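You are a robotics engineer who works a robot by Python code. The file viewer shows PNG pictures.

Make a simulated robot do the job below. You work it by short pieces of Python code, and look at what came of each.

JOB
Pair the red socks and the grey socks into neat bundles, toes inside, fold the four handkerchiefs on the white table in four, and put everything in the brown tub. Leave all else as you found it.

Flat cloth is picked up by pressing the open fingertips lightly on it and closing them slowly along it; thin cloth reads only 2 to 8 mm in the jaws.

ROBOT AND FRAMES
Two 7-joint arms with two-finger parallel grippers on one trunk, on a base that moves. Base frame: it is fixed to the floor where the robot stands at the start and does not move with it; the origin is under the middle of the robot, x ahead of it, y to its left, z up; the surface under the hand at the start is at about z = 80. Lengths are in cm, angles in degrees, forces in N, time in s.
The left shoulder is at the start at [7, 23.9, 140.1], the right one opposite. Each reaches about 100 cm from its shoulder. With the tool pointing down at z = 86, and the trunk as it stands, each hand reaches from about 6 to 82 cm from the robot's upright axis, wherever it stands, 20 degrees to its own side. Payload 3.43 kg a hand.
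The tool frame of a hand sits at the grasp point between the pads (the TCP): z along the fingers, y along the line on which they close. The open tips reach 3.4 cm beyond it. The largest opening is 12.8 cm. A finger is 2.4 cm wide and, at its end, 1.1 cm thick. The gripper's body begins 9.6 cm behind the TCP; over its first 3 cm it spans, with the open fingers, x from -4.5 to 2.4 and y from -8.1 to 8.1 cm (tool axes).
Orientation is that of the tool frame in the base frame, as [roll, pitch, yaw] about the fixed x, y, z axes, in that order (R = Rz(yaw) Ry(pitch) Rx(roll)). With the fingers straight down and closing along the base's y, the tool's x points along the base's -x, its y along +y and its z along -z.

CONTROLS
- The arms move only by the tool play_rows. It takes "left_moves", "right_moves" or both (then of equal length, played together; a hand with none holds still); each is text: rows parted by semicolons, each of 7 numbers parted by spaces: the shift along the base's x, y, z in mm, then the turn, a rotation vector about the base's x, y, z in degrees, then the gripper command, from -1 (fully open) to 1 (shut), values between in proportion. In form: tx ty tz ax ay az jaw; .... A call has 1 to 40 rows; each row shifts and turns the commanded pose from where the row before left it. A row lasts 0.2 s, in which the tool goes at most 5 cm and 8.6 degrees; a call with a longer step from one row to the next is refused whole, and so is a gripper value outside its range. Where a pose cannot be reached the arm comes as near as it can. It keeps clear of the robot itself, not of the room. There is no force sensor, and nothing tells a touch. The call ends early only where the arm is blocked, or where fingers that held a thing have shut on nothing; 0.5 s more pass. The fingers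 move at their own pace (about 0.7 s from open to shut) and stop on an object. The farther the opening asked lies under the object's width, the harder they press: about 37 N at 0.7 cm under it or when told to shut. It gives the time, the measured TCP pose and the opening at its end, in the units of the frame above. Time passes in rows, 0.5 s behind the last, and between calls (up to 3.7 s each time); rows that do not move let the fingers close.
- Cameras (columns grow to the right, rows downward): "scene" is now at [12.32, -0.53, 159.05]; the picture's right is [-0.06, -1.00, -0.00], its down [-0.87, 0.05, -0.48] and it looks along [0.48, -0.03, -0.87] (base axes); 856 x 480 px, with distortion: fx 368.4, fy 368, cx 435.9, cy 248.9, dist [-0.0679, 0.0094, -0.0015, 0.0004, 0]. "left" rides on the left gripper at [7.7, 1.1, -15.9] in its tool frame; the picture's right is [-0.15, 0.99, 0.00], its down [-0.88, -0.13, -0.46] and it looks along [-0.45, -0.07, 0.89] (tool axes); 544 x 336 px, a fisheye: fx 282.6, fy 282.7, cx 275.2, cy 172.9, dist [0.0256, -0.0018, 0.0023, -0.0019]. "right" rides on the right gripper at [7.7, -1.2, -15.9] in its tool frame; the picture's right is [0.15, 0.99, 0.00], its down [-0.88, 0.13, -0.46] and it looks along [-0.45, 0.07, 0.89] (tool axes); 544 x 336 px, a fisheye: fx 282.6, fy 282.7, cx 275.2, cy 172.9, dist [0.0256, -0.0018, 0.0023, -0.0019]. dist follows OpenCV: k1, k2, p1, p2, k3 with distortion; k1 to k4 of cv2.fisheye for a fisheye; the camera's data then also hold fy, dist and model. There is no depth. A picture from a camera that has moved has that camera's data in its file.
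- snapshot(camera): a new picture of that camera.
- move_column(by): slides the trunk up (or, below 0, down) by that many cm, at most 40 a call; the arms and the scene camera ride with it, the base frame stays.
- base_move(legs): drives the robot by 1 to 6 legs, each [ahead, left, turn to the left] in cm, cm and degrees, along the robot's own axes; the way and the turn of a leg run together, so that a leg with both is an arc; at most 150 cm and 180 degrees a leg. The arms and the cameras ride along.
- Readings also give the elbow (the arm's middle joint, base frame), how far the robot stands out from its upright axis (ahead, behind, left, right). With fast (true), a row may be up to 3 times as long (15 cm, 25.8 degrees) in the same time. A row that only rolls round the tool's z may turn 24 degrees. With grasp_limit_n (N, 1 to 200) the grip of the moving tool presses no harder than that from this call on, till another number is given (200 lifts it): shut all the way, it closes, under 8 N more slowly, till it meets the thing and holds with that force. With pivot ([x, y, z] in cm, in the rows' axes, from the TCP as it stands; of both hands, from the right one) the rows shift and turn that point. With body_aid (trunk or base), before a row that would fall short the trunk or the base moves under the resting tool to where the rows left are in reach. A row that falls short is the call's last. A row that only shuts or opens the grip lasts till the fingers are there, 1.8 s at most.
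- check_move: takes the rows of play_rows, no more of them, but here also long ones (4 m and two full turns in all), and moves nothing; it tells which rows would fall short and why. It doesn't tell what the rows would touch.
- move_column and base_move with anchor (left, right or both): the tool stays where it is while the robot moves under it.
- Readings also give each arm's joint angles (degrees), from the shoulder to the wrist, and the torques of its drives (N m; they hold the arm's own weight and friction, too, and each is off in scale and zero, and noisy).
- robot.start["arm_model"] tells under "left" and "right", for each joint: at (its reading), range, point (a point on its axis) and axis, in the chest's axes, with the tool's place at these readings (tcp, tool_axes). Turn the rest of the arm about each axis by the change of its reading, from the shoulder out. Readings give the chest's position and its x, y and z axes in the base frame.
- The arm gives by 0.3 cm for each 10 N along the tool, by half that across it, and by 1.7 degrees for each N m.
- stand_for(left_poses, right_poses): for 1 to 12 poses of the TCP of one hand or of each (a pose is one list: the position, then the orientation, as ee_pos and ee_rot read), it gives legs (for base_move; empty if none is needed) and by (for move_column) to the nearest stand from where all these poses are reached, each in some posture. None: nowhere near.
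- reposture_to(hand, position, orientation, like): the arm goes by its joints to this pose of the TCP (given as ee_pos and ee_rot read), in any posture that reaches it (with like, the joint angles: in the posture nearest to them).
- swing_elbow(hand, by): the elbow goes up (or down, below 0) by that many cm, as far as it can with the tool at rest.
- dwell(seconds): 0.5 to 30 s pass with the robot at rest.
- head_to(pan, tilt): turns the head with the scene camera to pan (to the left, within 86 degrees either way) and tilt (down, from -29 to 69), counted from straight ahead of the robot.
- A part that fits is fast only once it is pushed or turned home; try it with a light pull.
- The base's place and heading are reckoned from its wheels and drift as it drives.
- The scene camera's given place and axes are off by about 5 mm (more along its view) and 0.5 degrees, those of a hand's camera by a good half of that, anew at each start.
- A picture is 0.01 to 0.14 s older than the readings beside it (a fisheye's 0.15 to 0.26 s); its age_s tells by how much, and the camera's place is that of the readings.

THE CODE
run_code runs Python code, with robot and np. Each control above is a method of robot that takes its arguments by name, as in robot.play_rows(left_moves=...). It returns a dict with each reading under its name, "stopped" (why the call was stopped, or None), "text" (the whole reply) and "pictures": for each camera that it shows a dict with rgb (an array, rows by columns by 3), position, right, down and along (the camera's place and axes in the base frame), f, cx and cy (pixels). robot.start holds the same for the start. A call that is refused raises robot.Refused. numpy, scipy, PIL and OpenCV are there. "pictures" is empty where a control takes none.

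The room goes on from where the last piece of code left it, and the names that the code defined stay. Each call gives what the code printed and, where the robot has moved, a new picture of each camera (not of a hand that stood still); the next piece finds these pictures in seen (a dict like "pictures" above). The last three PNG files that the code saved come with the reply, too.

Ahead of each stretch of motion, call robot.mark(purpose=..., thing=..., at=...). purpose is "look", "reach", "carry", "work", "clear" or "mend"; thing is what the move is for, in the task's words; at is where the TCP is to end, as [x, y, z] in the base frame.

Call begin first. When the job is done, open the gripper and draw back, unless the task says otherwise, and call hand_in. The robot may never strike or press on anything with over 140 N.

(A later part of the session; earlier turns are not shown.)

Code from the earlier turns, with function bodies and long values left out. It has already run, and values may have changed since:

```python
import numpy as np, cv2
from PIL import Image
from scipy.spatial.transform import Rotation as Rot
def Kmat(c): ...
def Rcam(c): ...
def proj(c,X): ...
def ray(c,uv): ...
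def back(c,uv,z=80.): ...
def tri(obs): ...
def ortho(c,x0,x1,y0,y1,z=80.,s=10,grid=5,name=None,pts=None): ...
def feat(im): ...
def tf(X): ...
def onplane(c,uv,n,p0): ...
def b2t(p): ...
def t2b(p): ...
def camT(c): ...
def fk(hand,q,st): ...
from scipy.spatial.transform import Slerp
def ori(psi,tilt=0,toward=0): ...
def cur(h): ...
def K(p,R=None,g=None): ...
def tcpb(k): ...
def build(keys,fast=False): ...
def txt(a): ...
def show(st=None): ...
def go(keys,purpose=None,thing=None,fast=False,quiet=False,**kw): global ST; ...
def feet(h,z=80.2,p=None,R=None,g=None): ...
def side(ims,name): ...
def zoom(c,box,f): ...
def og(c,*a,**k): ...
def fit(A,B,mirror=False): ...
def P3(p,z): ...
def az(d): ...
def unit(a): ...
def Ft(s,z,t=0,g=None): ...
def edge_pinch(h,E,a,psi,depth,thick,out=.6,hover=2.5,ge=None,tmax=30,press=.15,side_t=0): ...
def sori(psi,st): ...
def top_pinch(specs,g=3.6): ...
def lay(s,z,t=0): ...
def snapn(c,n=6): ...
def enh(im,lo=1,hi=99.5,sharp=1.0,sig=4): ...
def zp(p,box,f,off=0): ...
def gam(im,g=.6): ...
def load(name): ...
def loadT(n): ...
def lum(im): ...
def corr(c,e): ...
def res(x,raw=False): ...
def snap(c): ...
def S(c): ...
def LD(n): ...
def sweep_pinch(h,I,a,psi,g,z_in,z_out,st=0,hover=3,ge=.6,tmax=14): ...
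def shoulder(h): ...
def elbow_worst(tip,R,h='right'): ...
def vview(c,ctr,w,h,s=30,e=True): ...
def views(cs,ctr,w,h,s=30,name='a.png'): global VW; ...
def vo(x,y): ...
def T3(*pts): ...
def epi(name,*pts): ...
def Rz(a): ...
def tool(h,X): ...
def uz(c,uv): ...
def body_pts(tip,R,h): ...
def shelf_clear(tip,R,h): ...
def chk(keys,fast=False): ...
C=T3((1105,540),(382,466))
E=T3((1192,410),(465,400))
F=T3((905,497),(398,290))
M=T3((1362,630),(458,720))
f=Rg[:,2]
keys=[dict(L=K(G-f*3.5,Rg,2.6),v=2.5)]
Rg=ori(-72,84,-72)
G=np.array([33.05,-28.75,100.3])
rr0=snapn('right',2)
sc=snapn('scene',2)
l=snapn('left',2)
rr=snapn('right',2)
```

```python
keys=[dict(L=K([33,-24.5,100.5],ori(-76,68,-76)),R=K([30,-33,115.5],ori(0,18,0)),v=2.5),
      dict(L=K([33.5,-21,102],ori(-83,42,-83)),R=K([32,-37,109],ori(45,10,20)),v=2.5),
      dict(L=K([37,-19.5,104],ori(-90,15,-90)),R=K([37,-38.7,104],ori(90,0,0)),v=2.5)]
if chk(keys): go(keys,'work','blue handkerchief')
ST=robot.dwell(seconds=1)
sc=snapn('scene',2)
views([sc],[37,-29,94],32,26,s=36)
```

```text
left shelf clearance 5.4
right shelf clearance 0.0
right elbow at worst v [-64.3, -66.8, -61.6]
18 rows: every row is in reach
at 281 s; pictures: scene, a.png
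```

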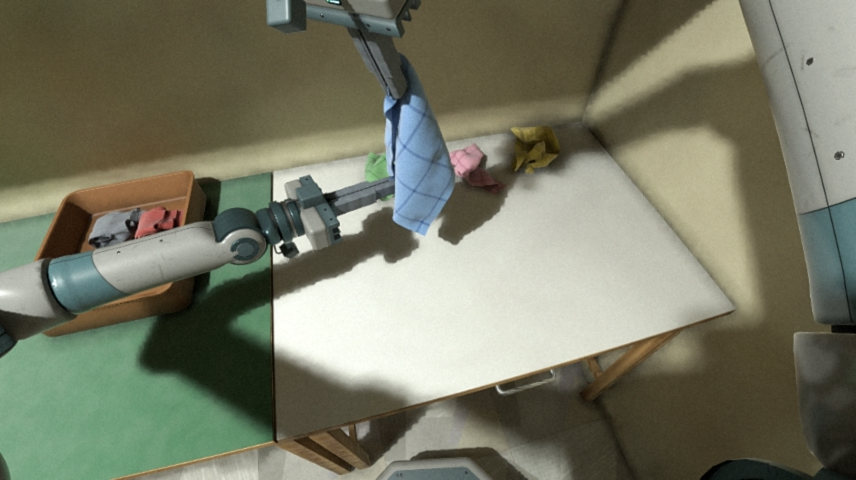

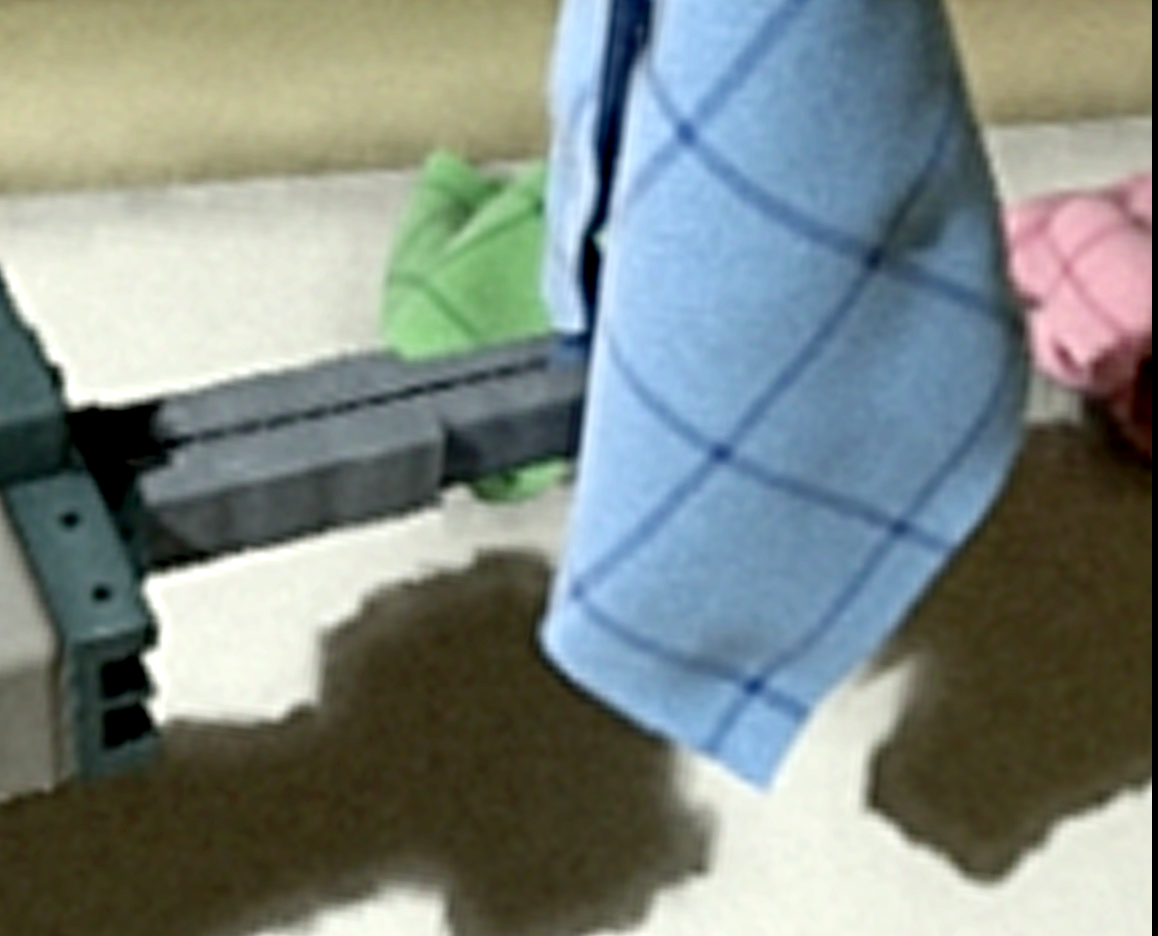

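```python
show()
keys=[dict(L=K([31,-24.5,99.5],ori(-76,68,-76)),R=K([26.5,-33,114.5],ori(0,20,0)),v=2.5),
      dict(L=K([30,-21,101],ori(-83,42,-83)),R=K([27.5,-37.3,108],ori(45,12,20)),v=2.5),
      dict(L=K([35,-19.5,104],ori(-90,15,-90)),R=K([35,-38.7,104],ori(90,0,0)),v=2.5)]
if chk(keys):
    go(keys,'work','blue handkerchief')
    ST=robot.dwell(seconds=1)
sc=snapn('scene',2)
views([sc],[35,-29,94],32,26,s=36)
```

```text
left tip [ 33.25 -28.83 100.36] fingers [ 0.3  -0.95 -0.1 ] open 0.16 elbow [ 12.  27. 110.] q [55, 52, -81, 112, 73, 4, -10] tq [18.92, 5.93, 7.85, 4.23]
right tip [ 30.47 -30.28 119.87] fingers [ 0.3  -0.3  -0.91] open 0.18 elbow [ 10. -54. 146.] q [117, 5, -96, 94, 94, -98, 117] tq [24.35, 1.85, 8.33, -3.53]
t 280.5 chest z 126.63 stopped: None
left shelf clearance 5.4
right shelf clearance 2.7
right elbow at worst v [-65.6, -69.6, -63.0]
18 rows: every row is in reach
left err [-0.07  0.   -0.08] 0.2
right err [-0.02 -0.03 -0.01] 0.4
left tip [ 34.93 -19.5  103.92] fingers [ 0.   -0.26 -0.97] open 0.16 elbow [ 22.  19. 129.] q [94, 40, -90, 101, 97, -78, -17] tq [24.68, -0.41, 9.69, -0.26]
right tip [ 34.98 -38.73 103.99] fingers [-0. -0. -1.] open 0.18 elbow [ 11. -63. 132.] q [97, 17, -95, 82, 97, -88, -38] tq [28.87, -0.79, 9.27, -1.17]
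t 285.4 chest z 126.89 stopped: None
at 287 s; pictures: scene, right, left, a.png
```

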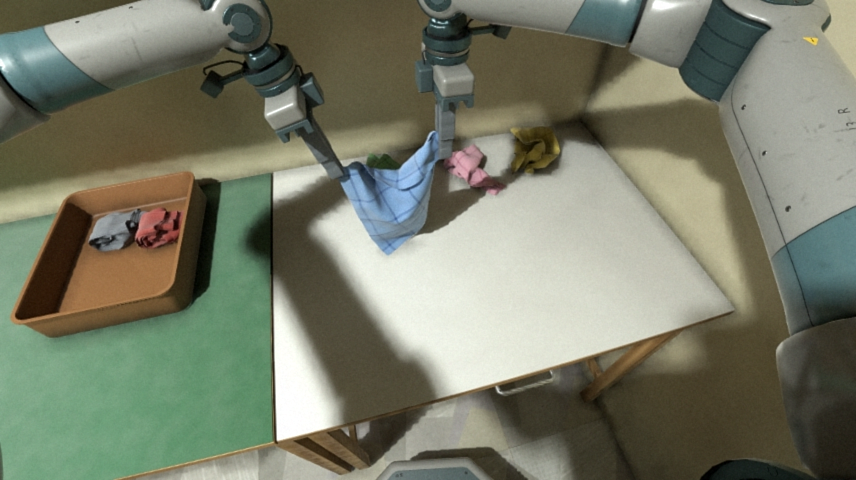

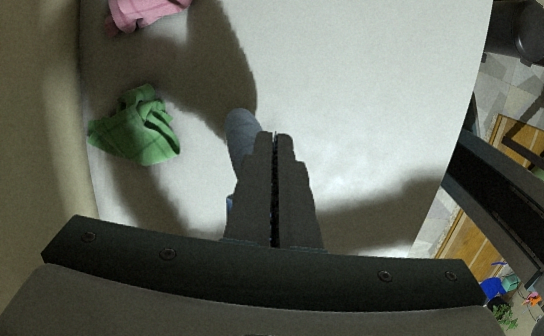

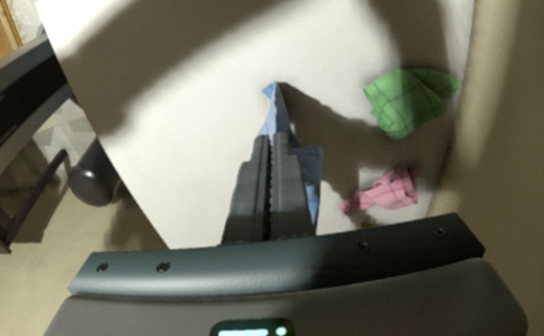

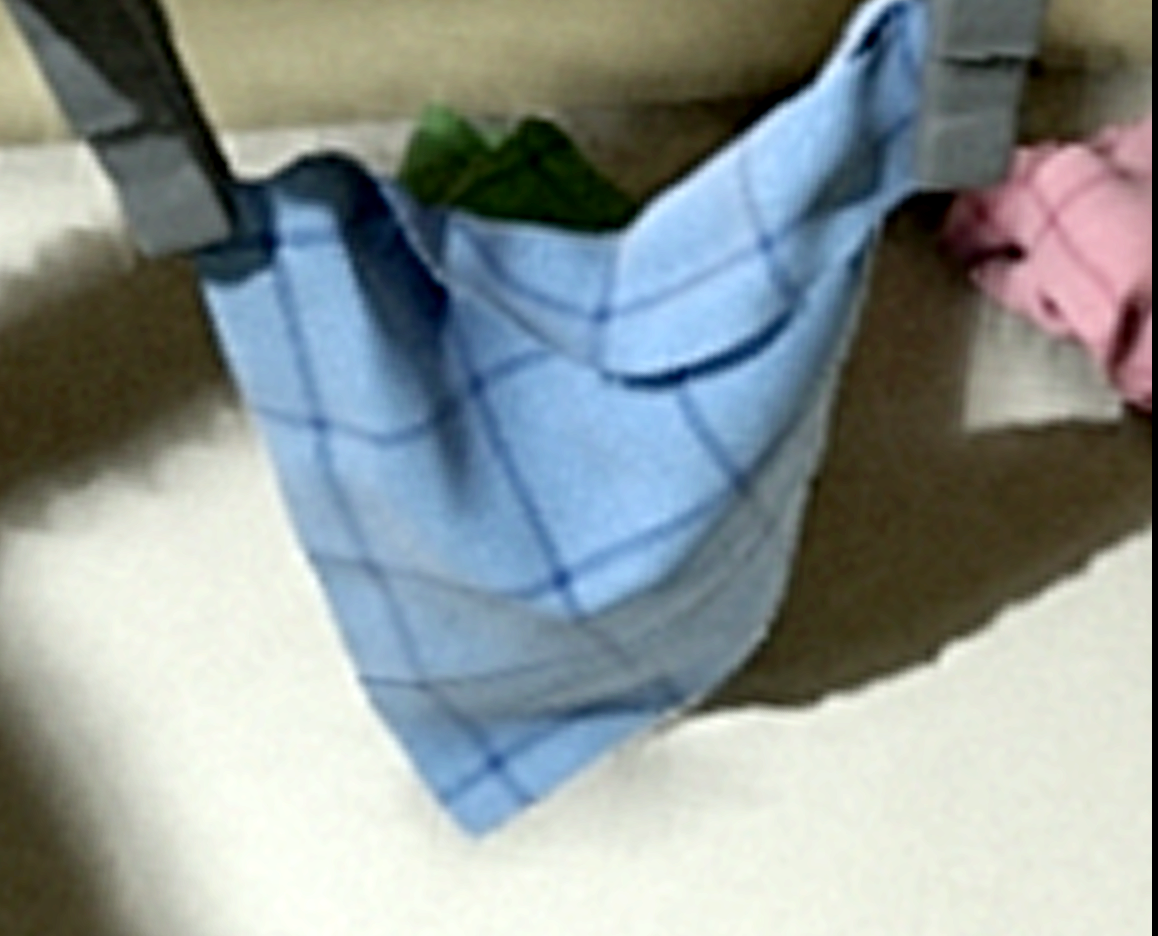

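```python
keys=[dict(L=K([42,-18.8,105.5],sori(-90,25)),R=K([42,-40.4,104],sori(90,-22)),v=2)]
if chk(keys):
    go(keys,'carry','blue handkerchief')
    ST=robot.dwell(seconds=.8)
sc=snapn('scene',2)
views([sc],[42,-29,94],32,26,s=36)
```

```text
left shelf clearance 5.4
right shelf clearance 4.6
right elbow at worst v [-50.9]
4 rows: every row is in reach
left err [ 0.02 -0.01  0.05] 0.1
right err [ 0.   -0.07  0.01] 0.5
left tip [ 42.02 -18.81 105.55] fingers [-0.   -0.42 -0.91] open 0.16 elbow [ 21.  20. 128.] q [90, 41, -85, 88, 103, -74, -33] tq [27.04, -0.69, 9.3, 0.25]
right tip [ 42.   -40.47 104.01] fingers [-0.   -0.37 -0.93] open 0.18 elbow [ 15. -51. 133.] q [98, 0, -104, 57, 88, -98, -47] tq [30.15, -0.08, 6.45, -1.92]
t 287.9 chest z 127.07 stopped: None
at 289 s; pictures: scene, right, left, a.png
```

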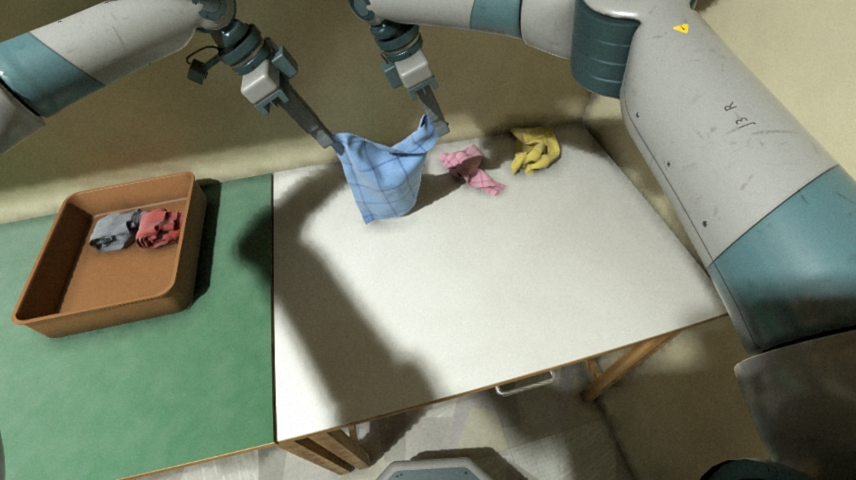

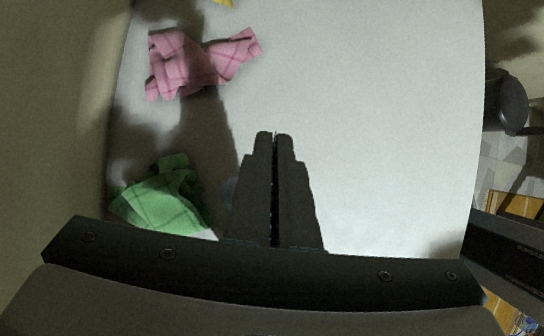

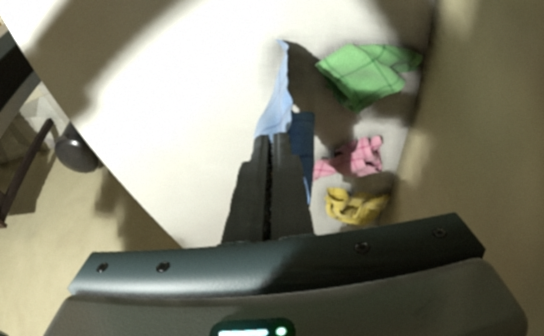

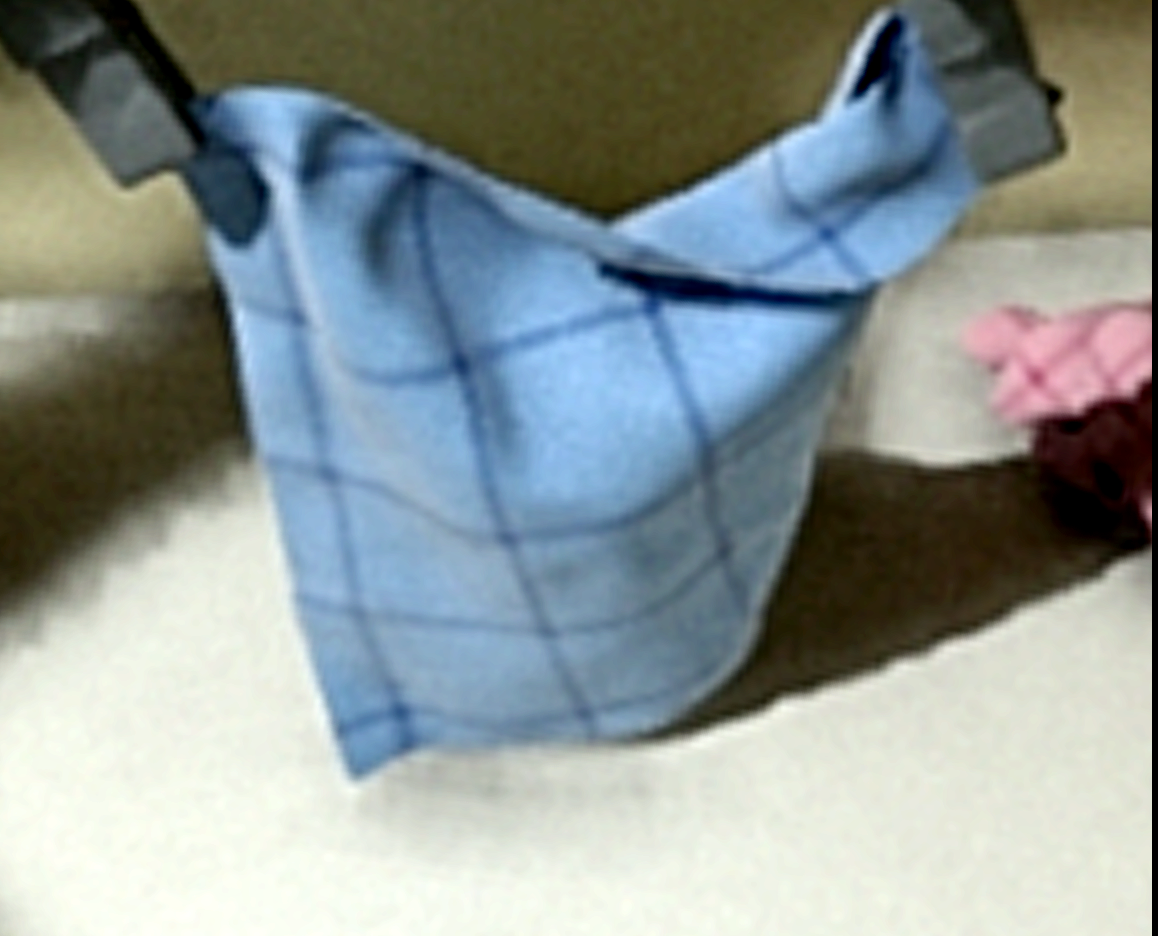

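```python
keys=[dict(R=K([42,-40,104.5],ori(30,12,90)),L=K([42,-18.8,105],sori(-90,18))),
      dict(R=K([42,-40,105],ori(-30,38,90))),
      dict(R=K([42,-39.8,105.5],ori(-90,62,90)),L=K([42,-18.8,104.5],sori(-90,12)))]
if chk(keys):
    go(keys,'work','blue handkerchief',who='right')
    ST=robot.dwell(seconds=.8)
sc=snapn('scene',2)
views([sc],[42,-29,94],32,26,s=36)
```

```text
left shelf clearance 4.6
right shelf clearance 4.2
right elbow at worst v [-61.7, -66.9, -68.1]
25 rows: every row is in reach
left err [-0.05 -0.04  0.1 ] 0.1
right err [ 0.01 -0.02 -0.06] 0.1
left tip [ 41.95 -18.84 104.6 ] fingers [ 0.   -0.21 -0.98] open 0.16 elbow [ 23.  15. 130.] q [95, 35, -91, 85, 99, -82, -28] tq [28.49, -0.25, 9.44, 0.11]
right tip [ 42.01 -39.82 105.44] fingers [ 0.    0.88 -0.47] open 0.18 elbow [  8. -69. 120.] q [79, 25, -79, 52, 140, -77, 95] tq [29.86, -0.63, 7.81, 1.63]
t 295.9 chest z 126.69 stopped: None
at 297 s; pictures: scene, right, left, a.png
```

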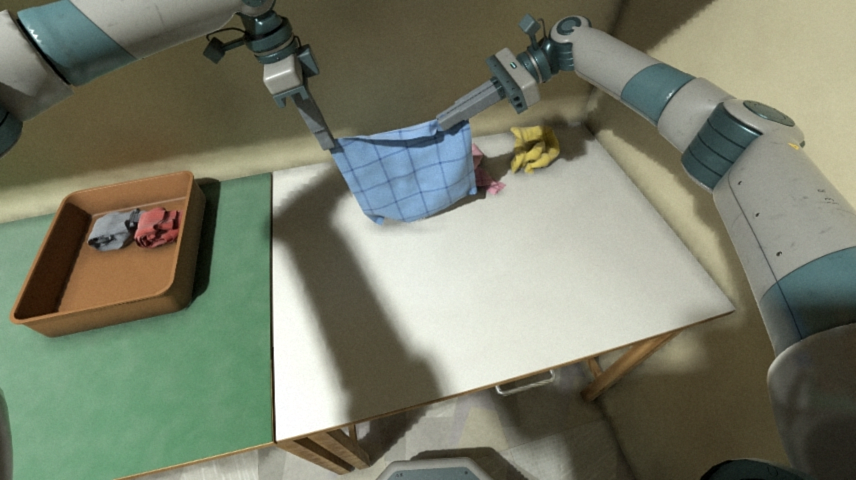

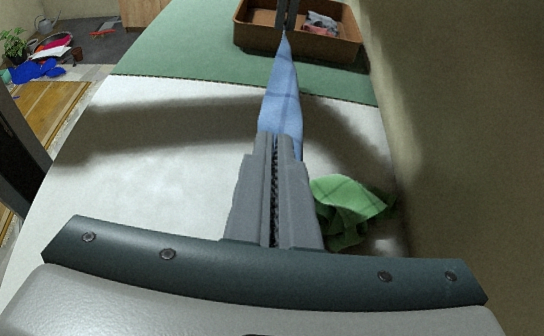

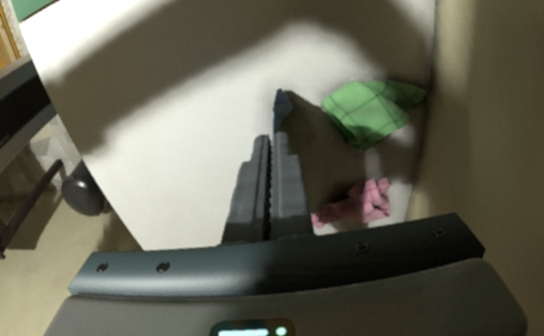

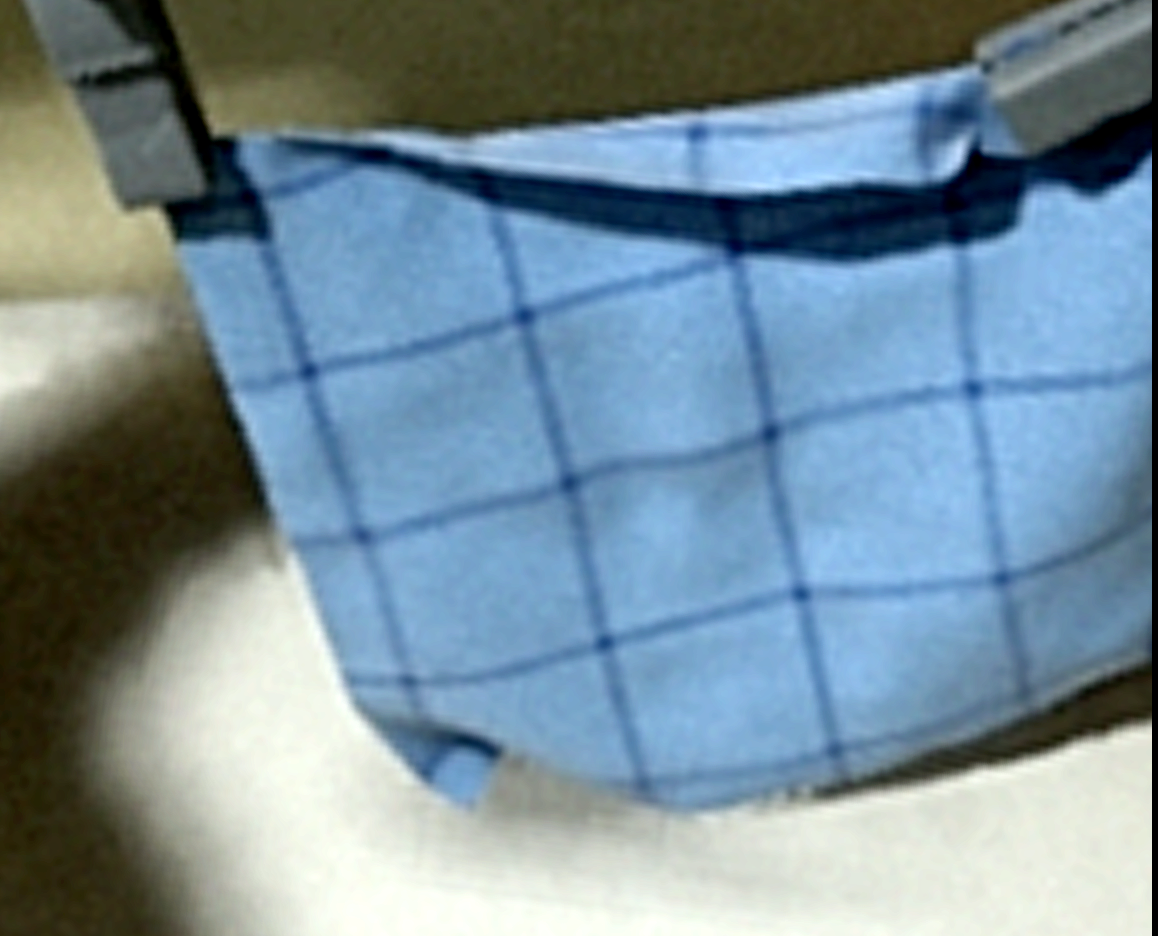

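```python
def two(u,z,vl,vr,dz=0,**k): return dict(L=K([u,vl,z]),R=K([u,vr,z+dz]),**k)
keys=[two(38,104.3,-18.5,-40.6,.8,v=2),two(31,98,-18.5,-40.7,.8,v=2),two(25,91.5,-18.5,-40.7,.8,v=2)]
if chk(keys): go(keys,'work','blue handkerchief')
sc=snapn('scene',2)
side([og(sc,18,50,-52,-10,s=28,z=80.15)],'a.png')
```

```text
left shelf clearance 4.6
right elbow at worst v [-72.7, -77.1, -79.3]
12 rows: every row is in reach
left err [ 0.06  0.03 -0.06] 0.0
right err [-0.08  0.01  0.07] 0.4
left tip [ 25.06 -18.47  91.44] fingers [ 0.   -0.21 -0.98] open 0.16 elbow [ 21.  21. 123.] q [84, 42, -97, 118, 81, -70, -1] tq [23.75, 0.82, 8.42, 1.18]
right tip [ 24.92 -40.69  92.37] fingers [-0.    0.88 -0.47] open 0.18 elbow [ -5. -79. 113.] q [63, 46, -81, 89, 135, -57, 96] tq [23.08, 3.84, 9.15, 2.43]
t 300.5 chest z 126.62 stopped: None
at 301 s; pictures: scene, right, left, a.png
```

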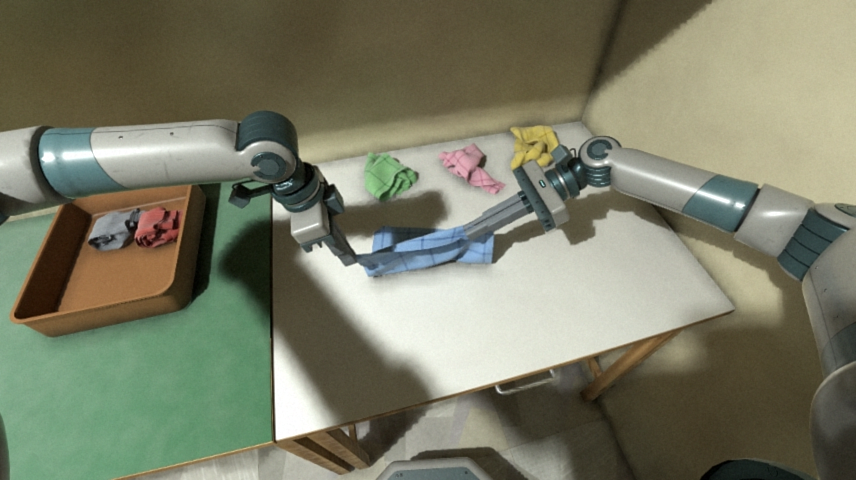

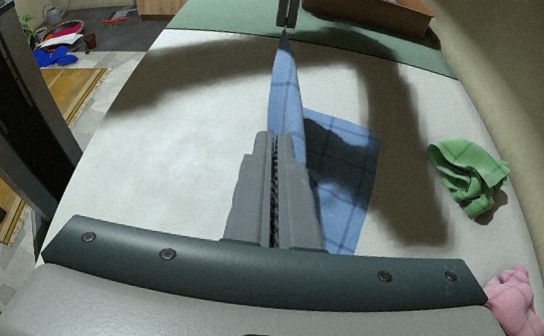

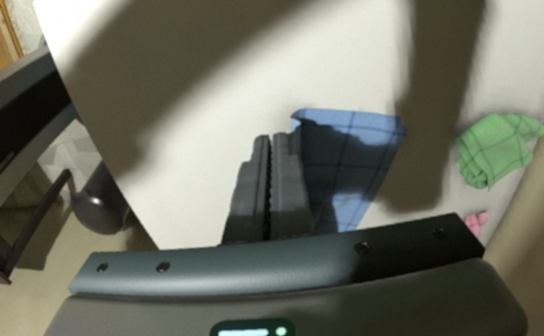

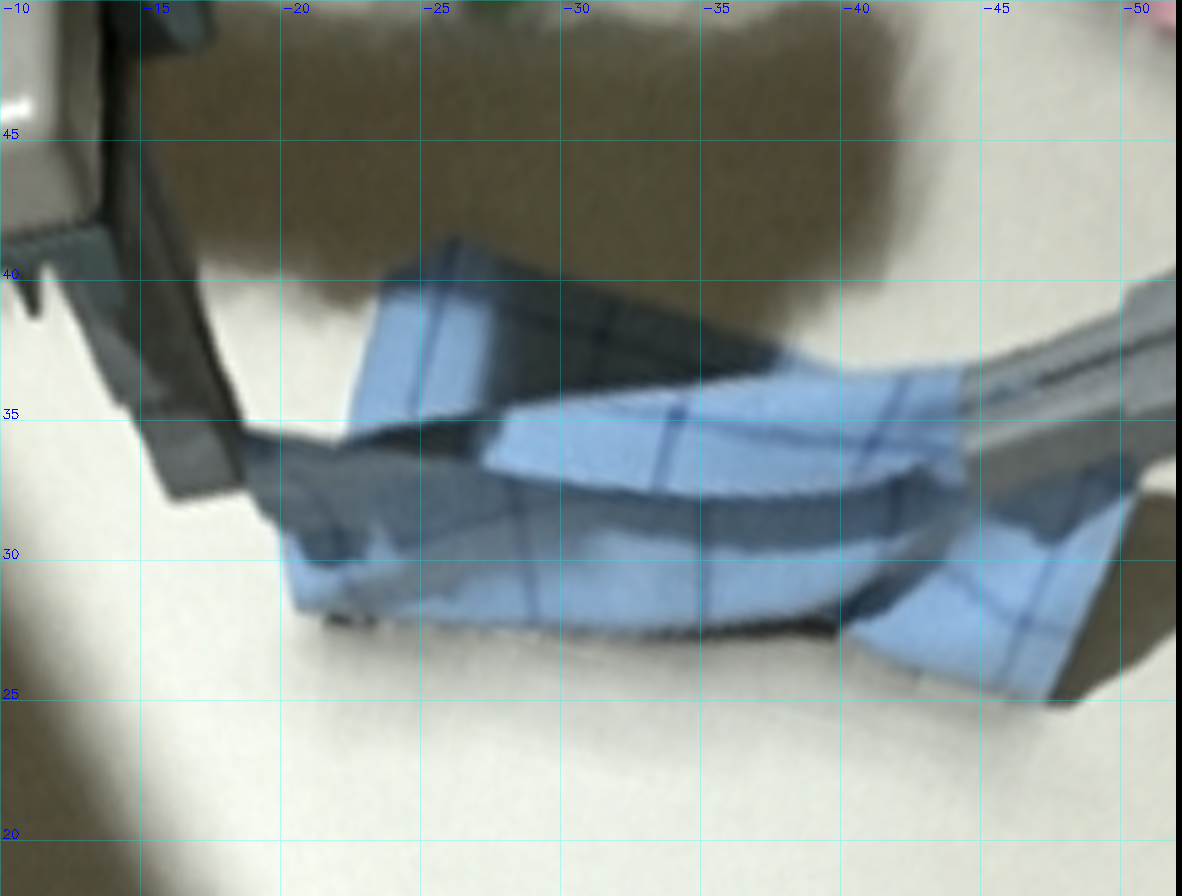

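```python
keys=[dict(L=K([33,-18.5,101],sori(-90,22)),R=K([33,-40.7,100],ori(-90,75,90)),v=3),dict(L=K([42,-18.5,109],sori(-90,30)),R=K([42,-40.7,106.5],ori(-90,90,90)),v=2.5)]
if chk(keys):
    go(keys,'mend','blue handkerchief')
    ST=robot.dwell(seconds=.8)
sc=snapn('scene',2)
def plane_view(c,u,v0,v1,z0,z1,s=30):
    W=int((v1-v0)*s);H=int((z1-z0)*s);vv,zz=np.meshgrid(v1-np.arange(W)/s,z1-np.arange(H)/s)
    uv=proj(c,np.stack([np.full(vv.size,u),vv.ravel(),zz.ravel()],1)).astype(np.float32)
    im=cv2.remap(c['rgb'],uv[:,0].reshape(H,W),uv[:,1].reshape(H,W),cv2.INTER_CUBIC)
    for v in range(int(np.ceil(v0/5)*5),int(v1)+1,5): cv2.line(im,(int((v1-v)*s),0),(int((v1-v)*s),H),(0,255,255),1);cv2.putText(im,str(v),(int((v1-v)*s)+2,12),0,.45,(255,0,0),1)
    for z in range(int(np.ceil(z0/5)*5),int(z1)+1,5): cv2.line(im,(0,int((z1-z)*s)),(W,int((z1-z)*s)),(0,255,255),1);cv2.putText(im,str(z),(2,int((z1-z)*s)-2),0,.45,(255,0,0),1)
    return im
side([plane_view(sc,42,-50,-13,77,113,s=26)],'a.png')
```

```text
left shelf clearance 3.1
right elbow at worst v [-75.3, -64.0]
10 rows: every row is in reach
left err [ 0.01  0.14 -0.01] 0.2
right err [ 0.05 -0.01 -0.06] 0.4
left tip [ 42.01 -18.36 108.99] fingers [-0.   -0.5  -0.87] open 0.16 elbow [ 20.  21. 128.] q [92, 44, -83, 88, 108, -73, -35] tq [26.81, 0.33, 9.62, -0.46]
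right tip [ 42.05 -40.71 106.44] fingers [ 0.    1.   -0.01] open 0.18 elbow [  8. -64. 111.] q [66, 18, -54, 34, 144, -92, 85] tq [29.08, 2.05, 4.8, 4.37]
t 303.9 chest z 126.61 stopped: None
at 305 s; pictures: scene, right, left, a.png
```

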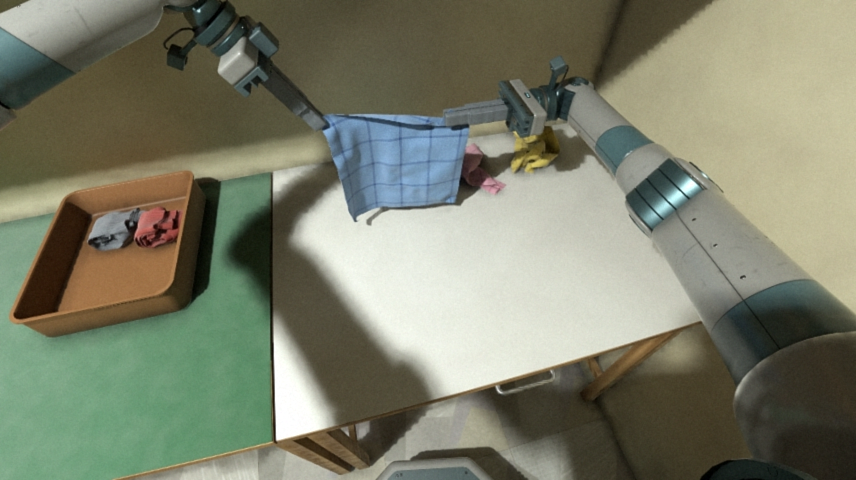

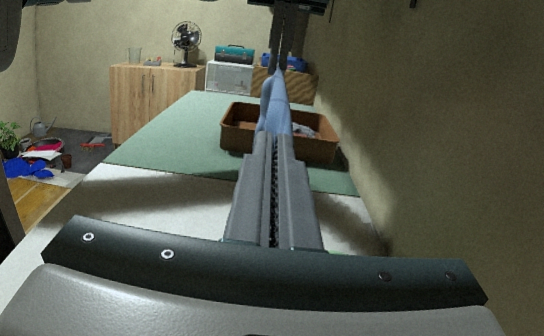

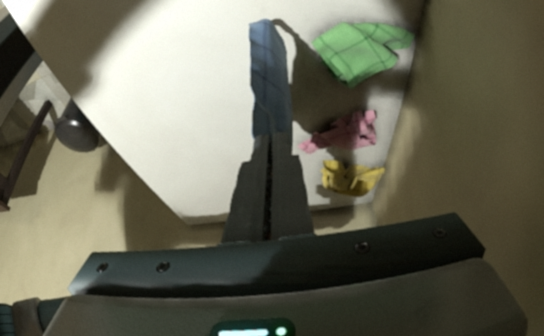

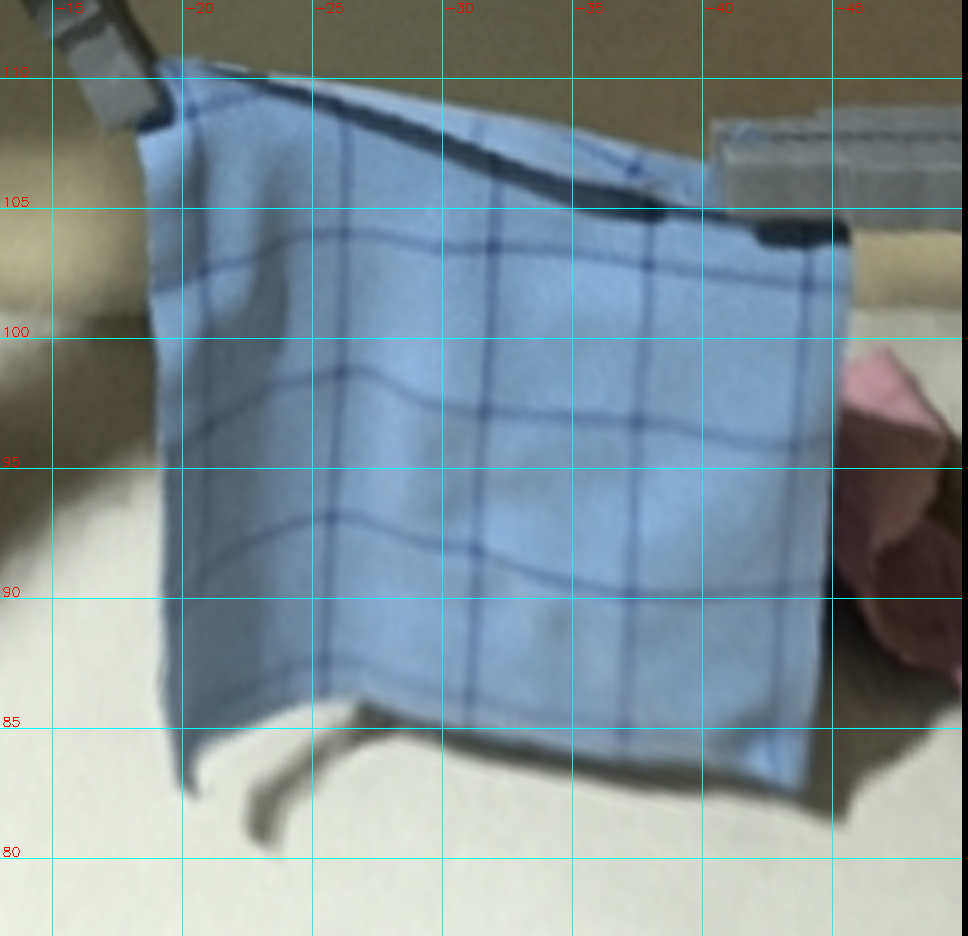

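```python
def two(u,z,vl,vr,dz=0,RL=None,RR=None,**k): return dict(L=K([u,vl,z],RL),R=K([u,vr,z+dz],RR),**k)
keys=[two(26,107.5,-14.5,-37.2,-1.5,v=3),two(19,107,-13,-35.7,-1.3,v=1.8),dict(n=2),two(20.5,104.5,-13,-35.7,-1.2,v=1.5),
      two(29,97.5,-13,-35.7,-1.2,sori(-90,22),v=2),two(37,91,-13,-35.7,-1.2,sori(-90,15),ori(-90,86,90),v=2)]
if chk(keys): go(keys,'work','blue handkerchief')
sc=snapn('scene',2)
side([og(sc,15,45,-46,-6,s=30,z=80.15)],'a.png')
```

```text
left shelf clearance 3.5
right elbow at worst v [-79.0, -81.7, -80.6, -74.0, -62.4]
26 rows: every row is in reach
left err [-0.02 -0.01  0.04] 0.2
right err [-0.04  0.01 -0.04] 0.1
left tip [ 36.98 -13.01  91.04] fingers [ 0.   -0.26 -0.97] open 0.16 elbow [ 19.  23. 122.] q [83, 46, -94, 98, 90, -68, -27] tq [24.57, 1.03, 9.24, 0.89]
right tip [ 36.96 -35.69  89.76] fingers [-0.    1.   -0.07] open 0.18 elbow [  5. -61. 103.] q [53, 16, -53, 36, 136, -87, 75] tq [26.29, 1.3, 4.27, 5.15]
t 312.2 chest z 126.59 stopped: None
at 312 s; pictures: scene, right, left, a.png
```

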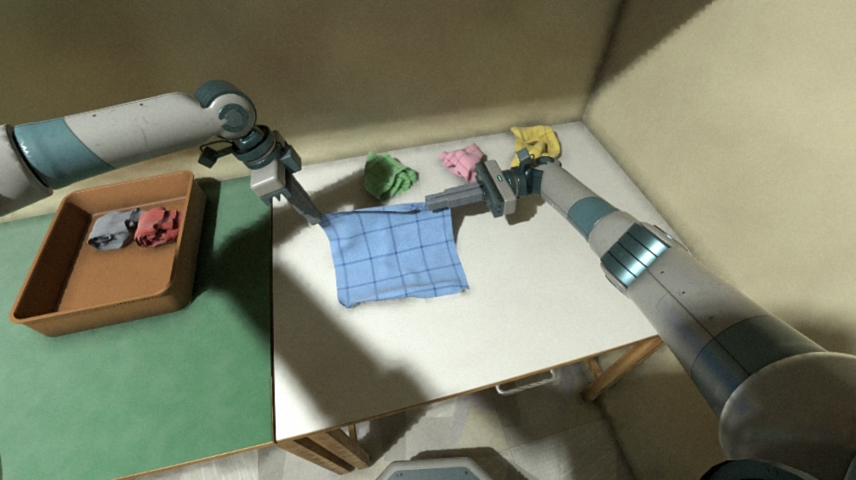

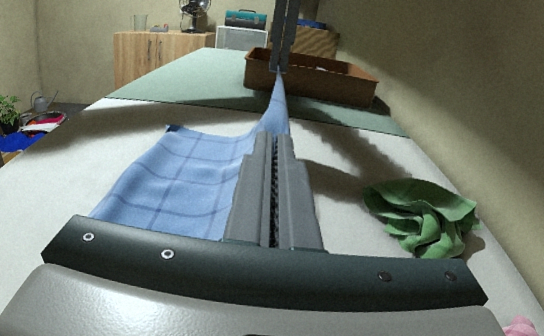

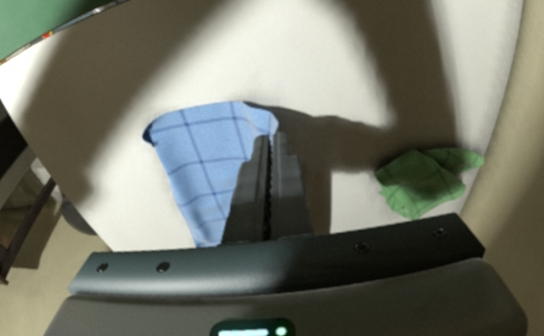

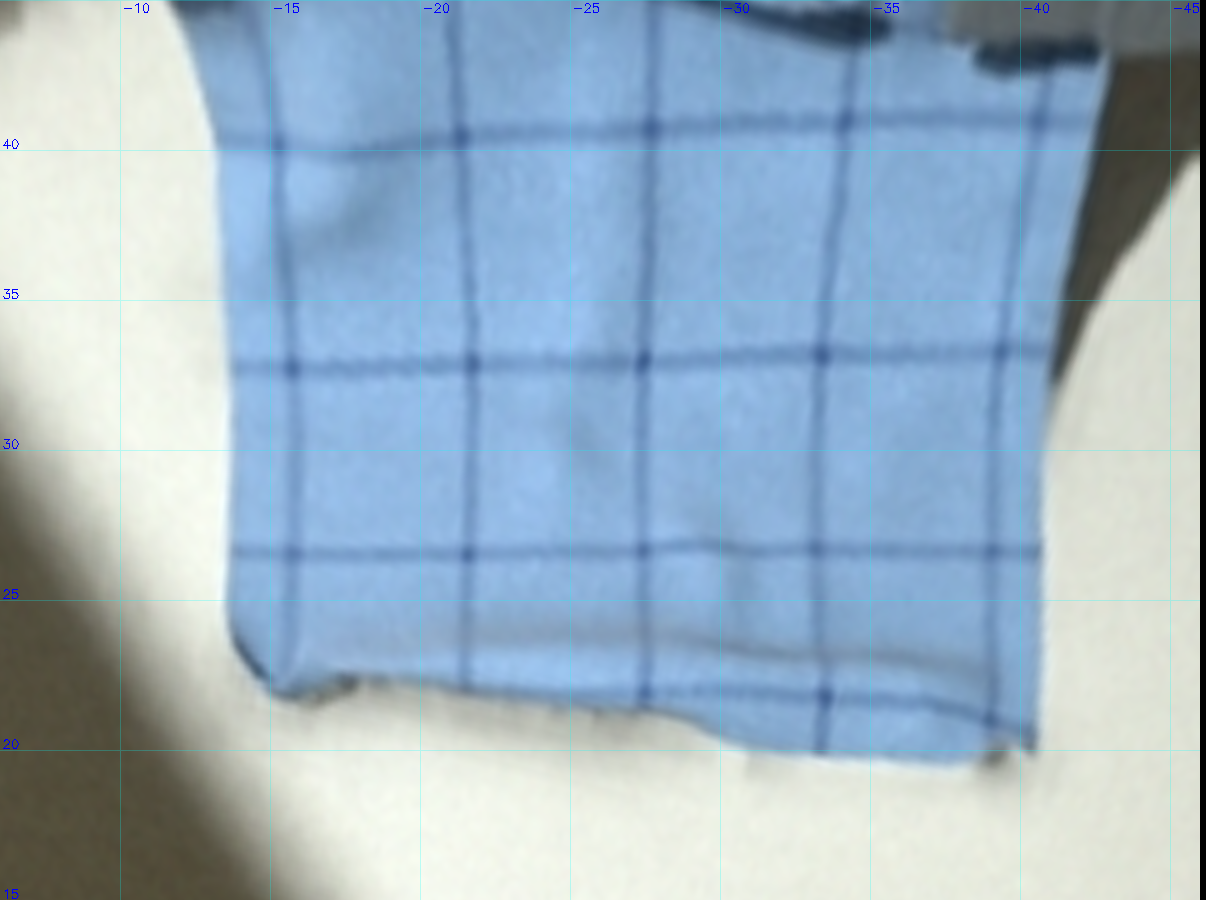

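```python
keys=[two(42,90,-13,-35.7,-1.0,sori(-90,12),ori(-112,82,68),v=1.6)]
if chk(keys): go(keys,'work','blue handkerchief')
sc=snapn('scene',2);l=snapn('left',2);rr=snapn('right',2)
side([og(sc,18,42,-46,-6,s=24,z=80.15),enh(zoom(rr,(80,90,220,230),4),sharp=.5)],'a.png')
```

```text
right elbow at worst v [-69.2]
4 rows: every row is in reach
left err [-0.05 -0.15  0.04] 0.2
right err [ 0.03 -0.02 -0.03] 0.4
left tip [ 41.95 -13.15  90.04] fingers [-0.   -0.21 -0.98] open 0.16 elbow [ 21.  19. 122.] q [83, 40, -94, 86, 92, -71, -34] tq [25.97, 2.14, 8.52, 0.58]
right tip [ 42.03 -35.72  88.97] fingers [ 0.37  0.92 -0.14] open 0.18 elbow [ -1. -66. 100.] q [45, 24, -52, 60, 134, -54, 86] tq [25.4, 2.96, 6.66, 5.07]
t 314.3 chest z 126.64 stopped: None
at 314 s; pictures: scene, right, left, a.png
```

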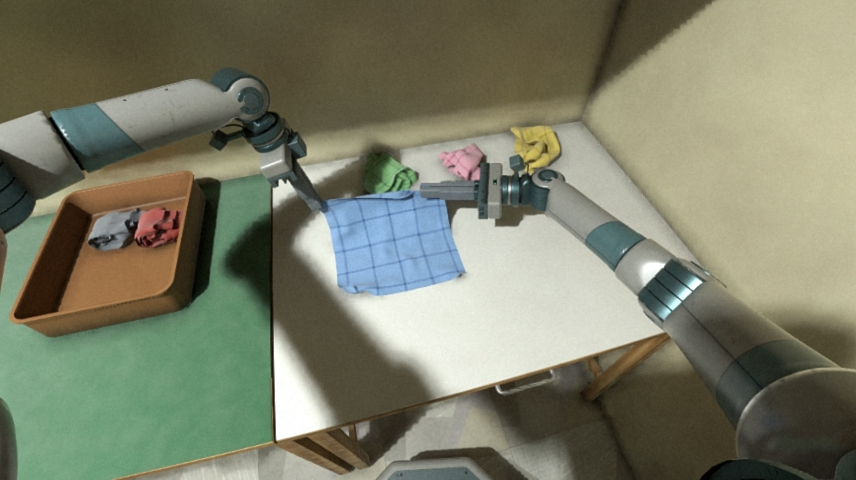

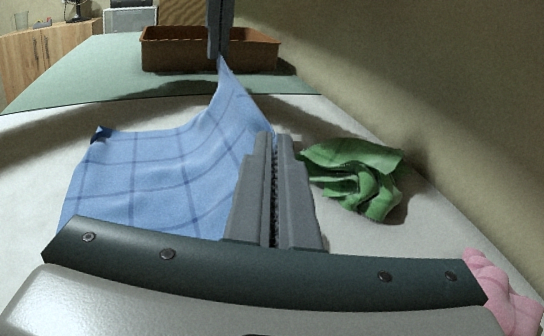

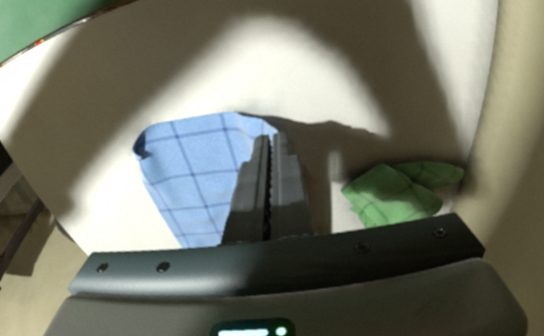

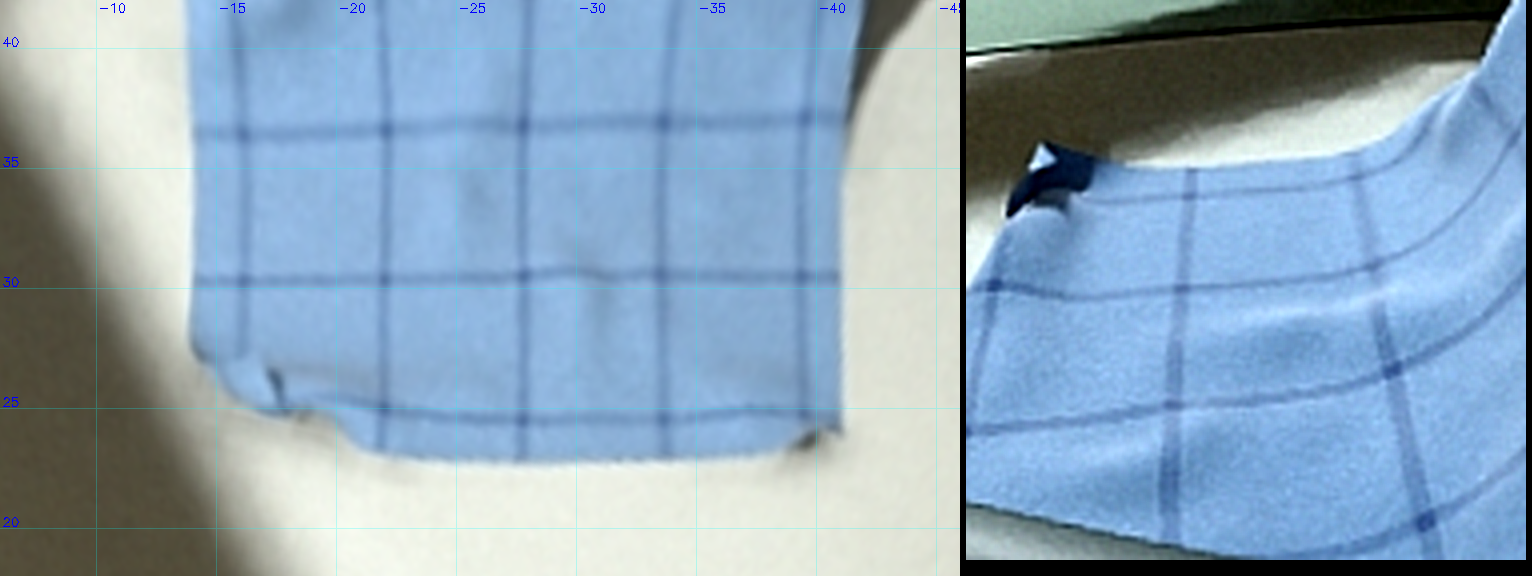

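```python
Rf=ori(45,50,135);Ra=cur('right')[1];sl=Slerp([0,1],Rot.from_matrix([Ra,Rf]));print(np.degrees(Rot.from_matrix(Rf@Ra.T).magnitude()))
Q=lambda t:sl(t).as_matrix()
keys=[dict(L=K([37,-13.8,91.5]),R=K([37,-36.6,91],Q(.25)),v=1.8),
      dict(L=K([32,-15,88]),R=K([31.5,-37.6,89],Q(.55)),v=1.8),
      dict(L=K([28.7,-17,82.2],sori(-90,6)),R=K([27.5,-38.2,85.3],Q(.85)),v=1.8),
      dict(L=K([25.5,-15.4,81.3]),R=K([24.7,-38.4,83],Q(1)),v=1.2),
      dict(L=K([23.0,-14.2,81.1]),R=K([22.8,-38.4,82]),v=1.2)]
if chk(keys): go(keys,'work','blue handkerchief')
sc=snapn('scene',2);l=snapn('left',2);rr=snapn('right',2)
side([og(sc,18,42,-46,-6,s=22,z=80.3),enh(zoom(l,(190,60,370,220),2.5),sharp=.5),enh(zoom(rr,(190,60,370,220),2.5),sharp=.5)],'a.png')
```

```text
132.0658413804298
right elbow at worst v [-65.6, -54.8, -57.3, -62.6, -64.4]
22 rows: right hand would fall short: row 10, 11, 13 (row 10: the arm is stretched; short by 0.4 cm and 4.0 degrees; another posture of the arm reaches the last pose; with body_aid the robot looks for a place from which the rows are in reach)
at 314 s; pictures: scene, a.png
```

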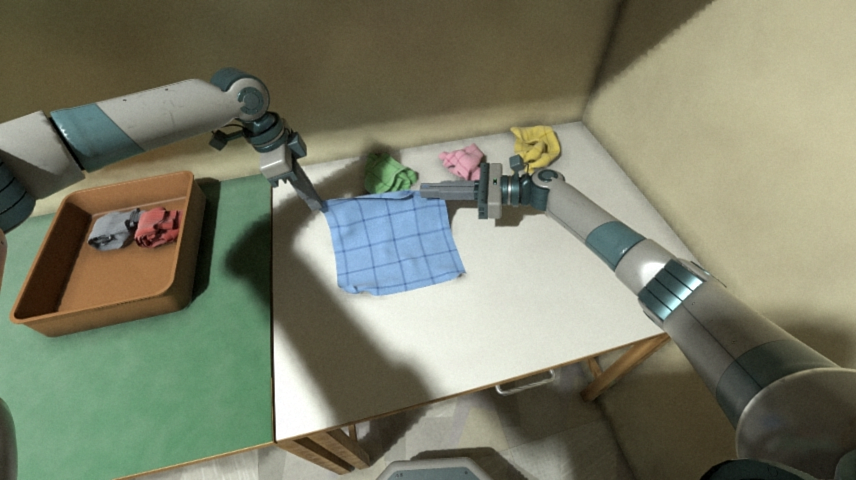

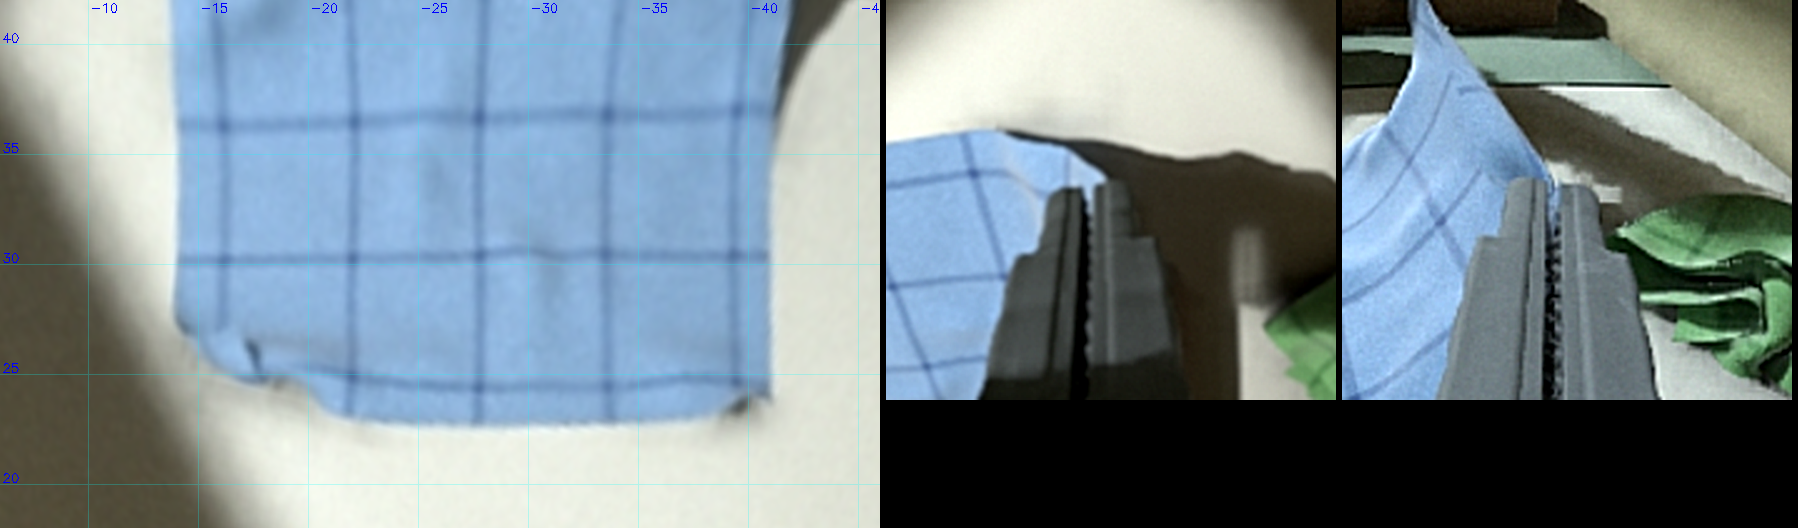

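```python
Q=lambda a,t,r:ori(a-r,t,a)
keys=[dict(L=K([37,-13.8,91.5]),R=K([37,-36.6,91],Q(75,75,160)),v=1.8),
      dict(L=K([32,-15,88]),R=K([31.5,-37.4,89],Q(88,65,130)),v=1.8),
      dict(L=K([28.7,-17,82.2],sori(-90,6)),R=K([27.5,-38,85.3],Q(102,56,105)),v=1.8),
      dict(L=K([25.5,-15.4,81.3]),R=K([24.7,-38.2,83],Q(113,52,92)),v=1.2),
      dict(L=K([23.0,-14.2,81.1]),R=K([22.9,-38.3,82],Q(120,50,90)),v=1.2)]
if chk(keys): go(keys,'work','blue handkerchief')
sc=snapn('scene',2);l=snapn('left',2);rr=snapn('right',2)
side([og(sc,18,42,-46,-6,s=22,z=80.3),enh(zoom(l,(190,60,370,220),2.2),sharp=.5),enh(zoom(rr,(190,60,370,220),2.2),sharp=.5)],'a.png')
```

```text
right elbow at worst v [-73.3, -73.9, -72.1, -70.5, -69.6]
21 rows: every row is in reach
left err [0.03 0.03 0.01] 0.3
right err [0.02 0.06 0.08] 0.2
left tip [ 23.03 -14.17  81.11] fingers [-0.   -0.1  -0.99] open 0.16 elbow [ 19.  21. 118.] q [76, 43, -103, 117, 70, -69, 0] tq [22.38, 2.06, 7.61, 2.35]
right tip [ 22.92 -38.24  82.08] fingers [-0.38  0.66 -0.64] open 0.18 elbow [  1. -68. 104.] q [53, 26, -62, 69, 105, -92, -6] tq [25.51, 1.13, 7.0, 4.33]
t 319.7 chest z 126.61 stopped: None
at 320 s; pictures: scene, right, left, a.png
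```

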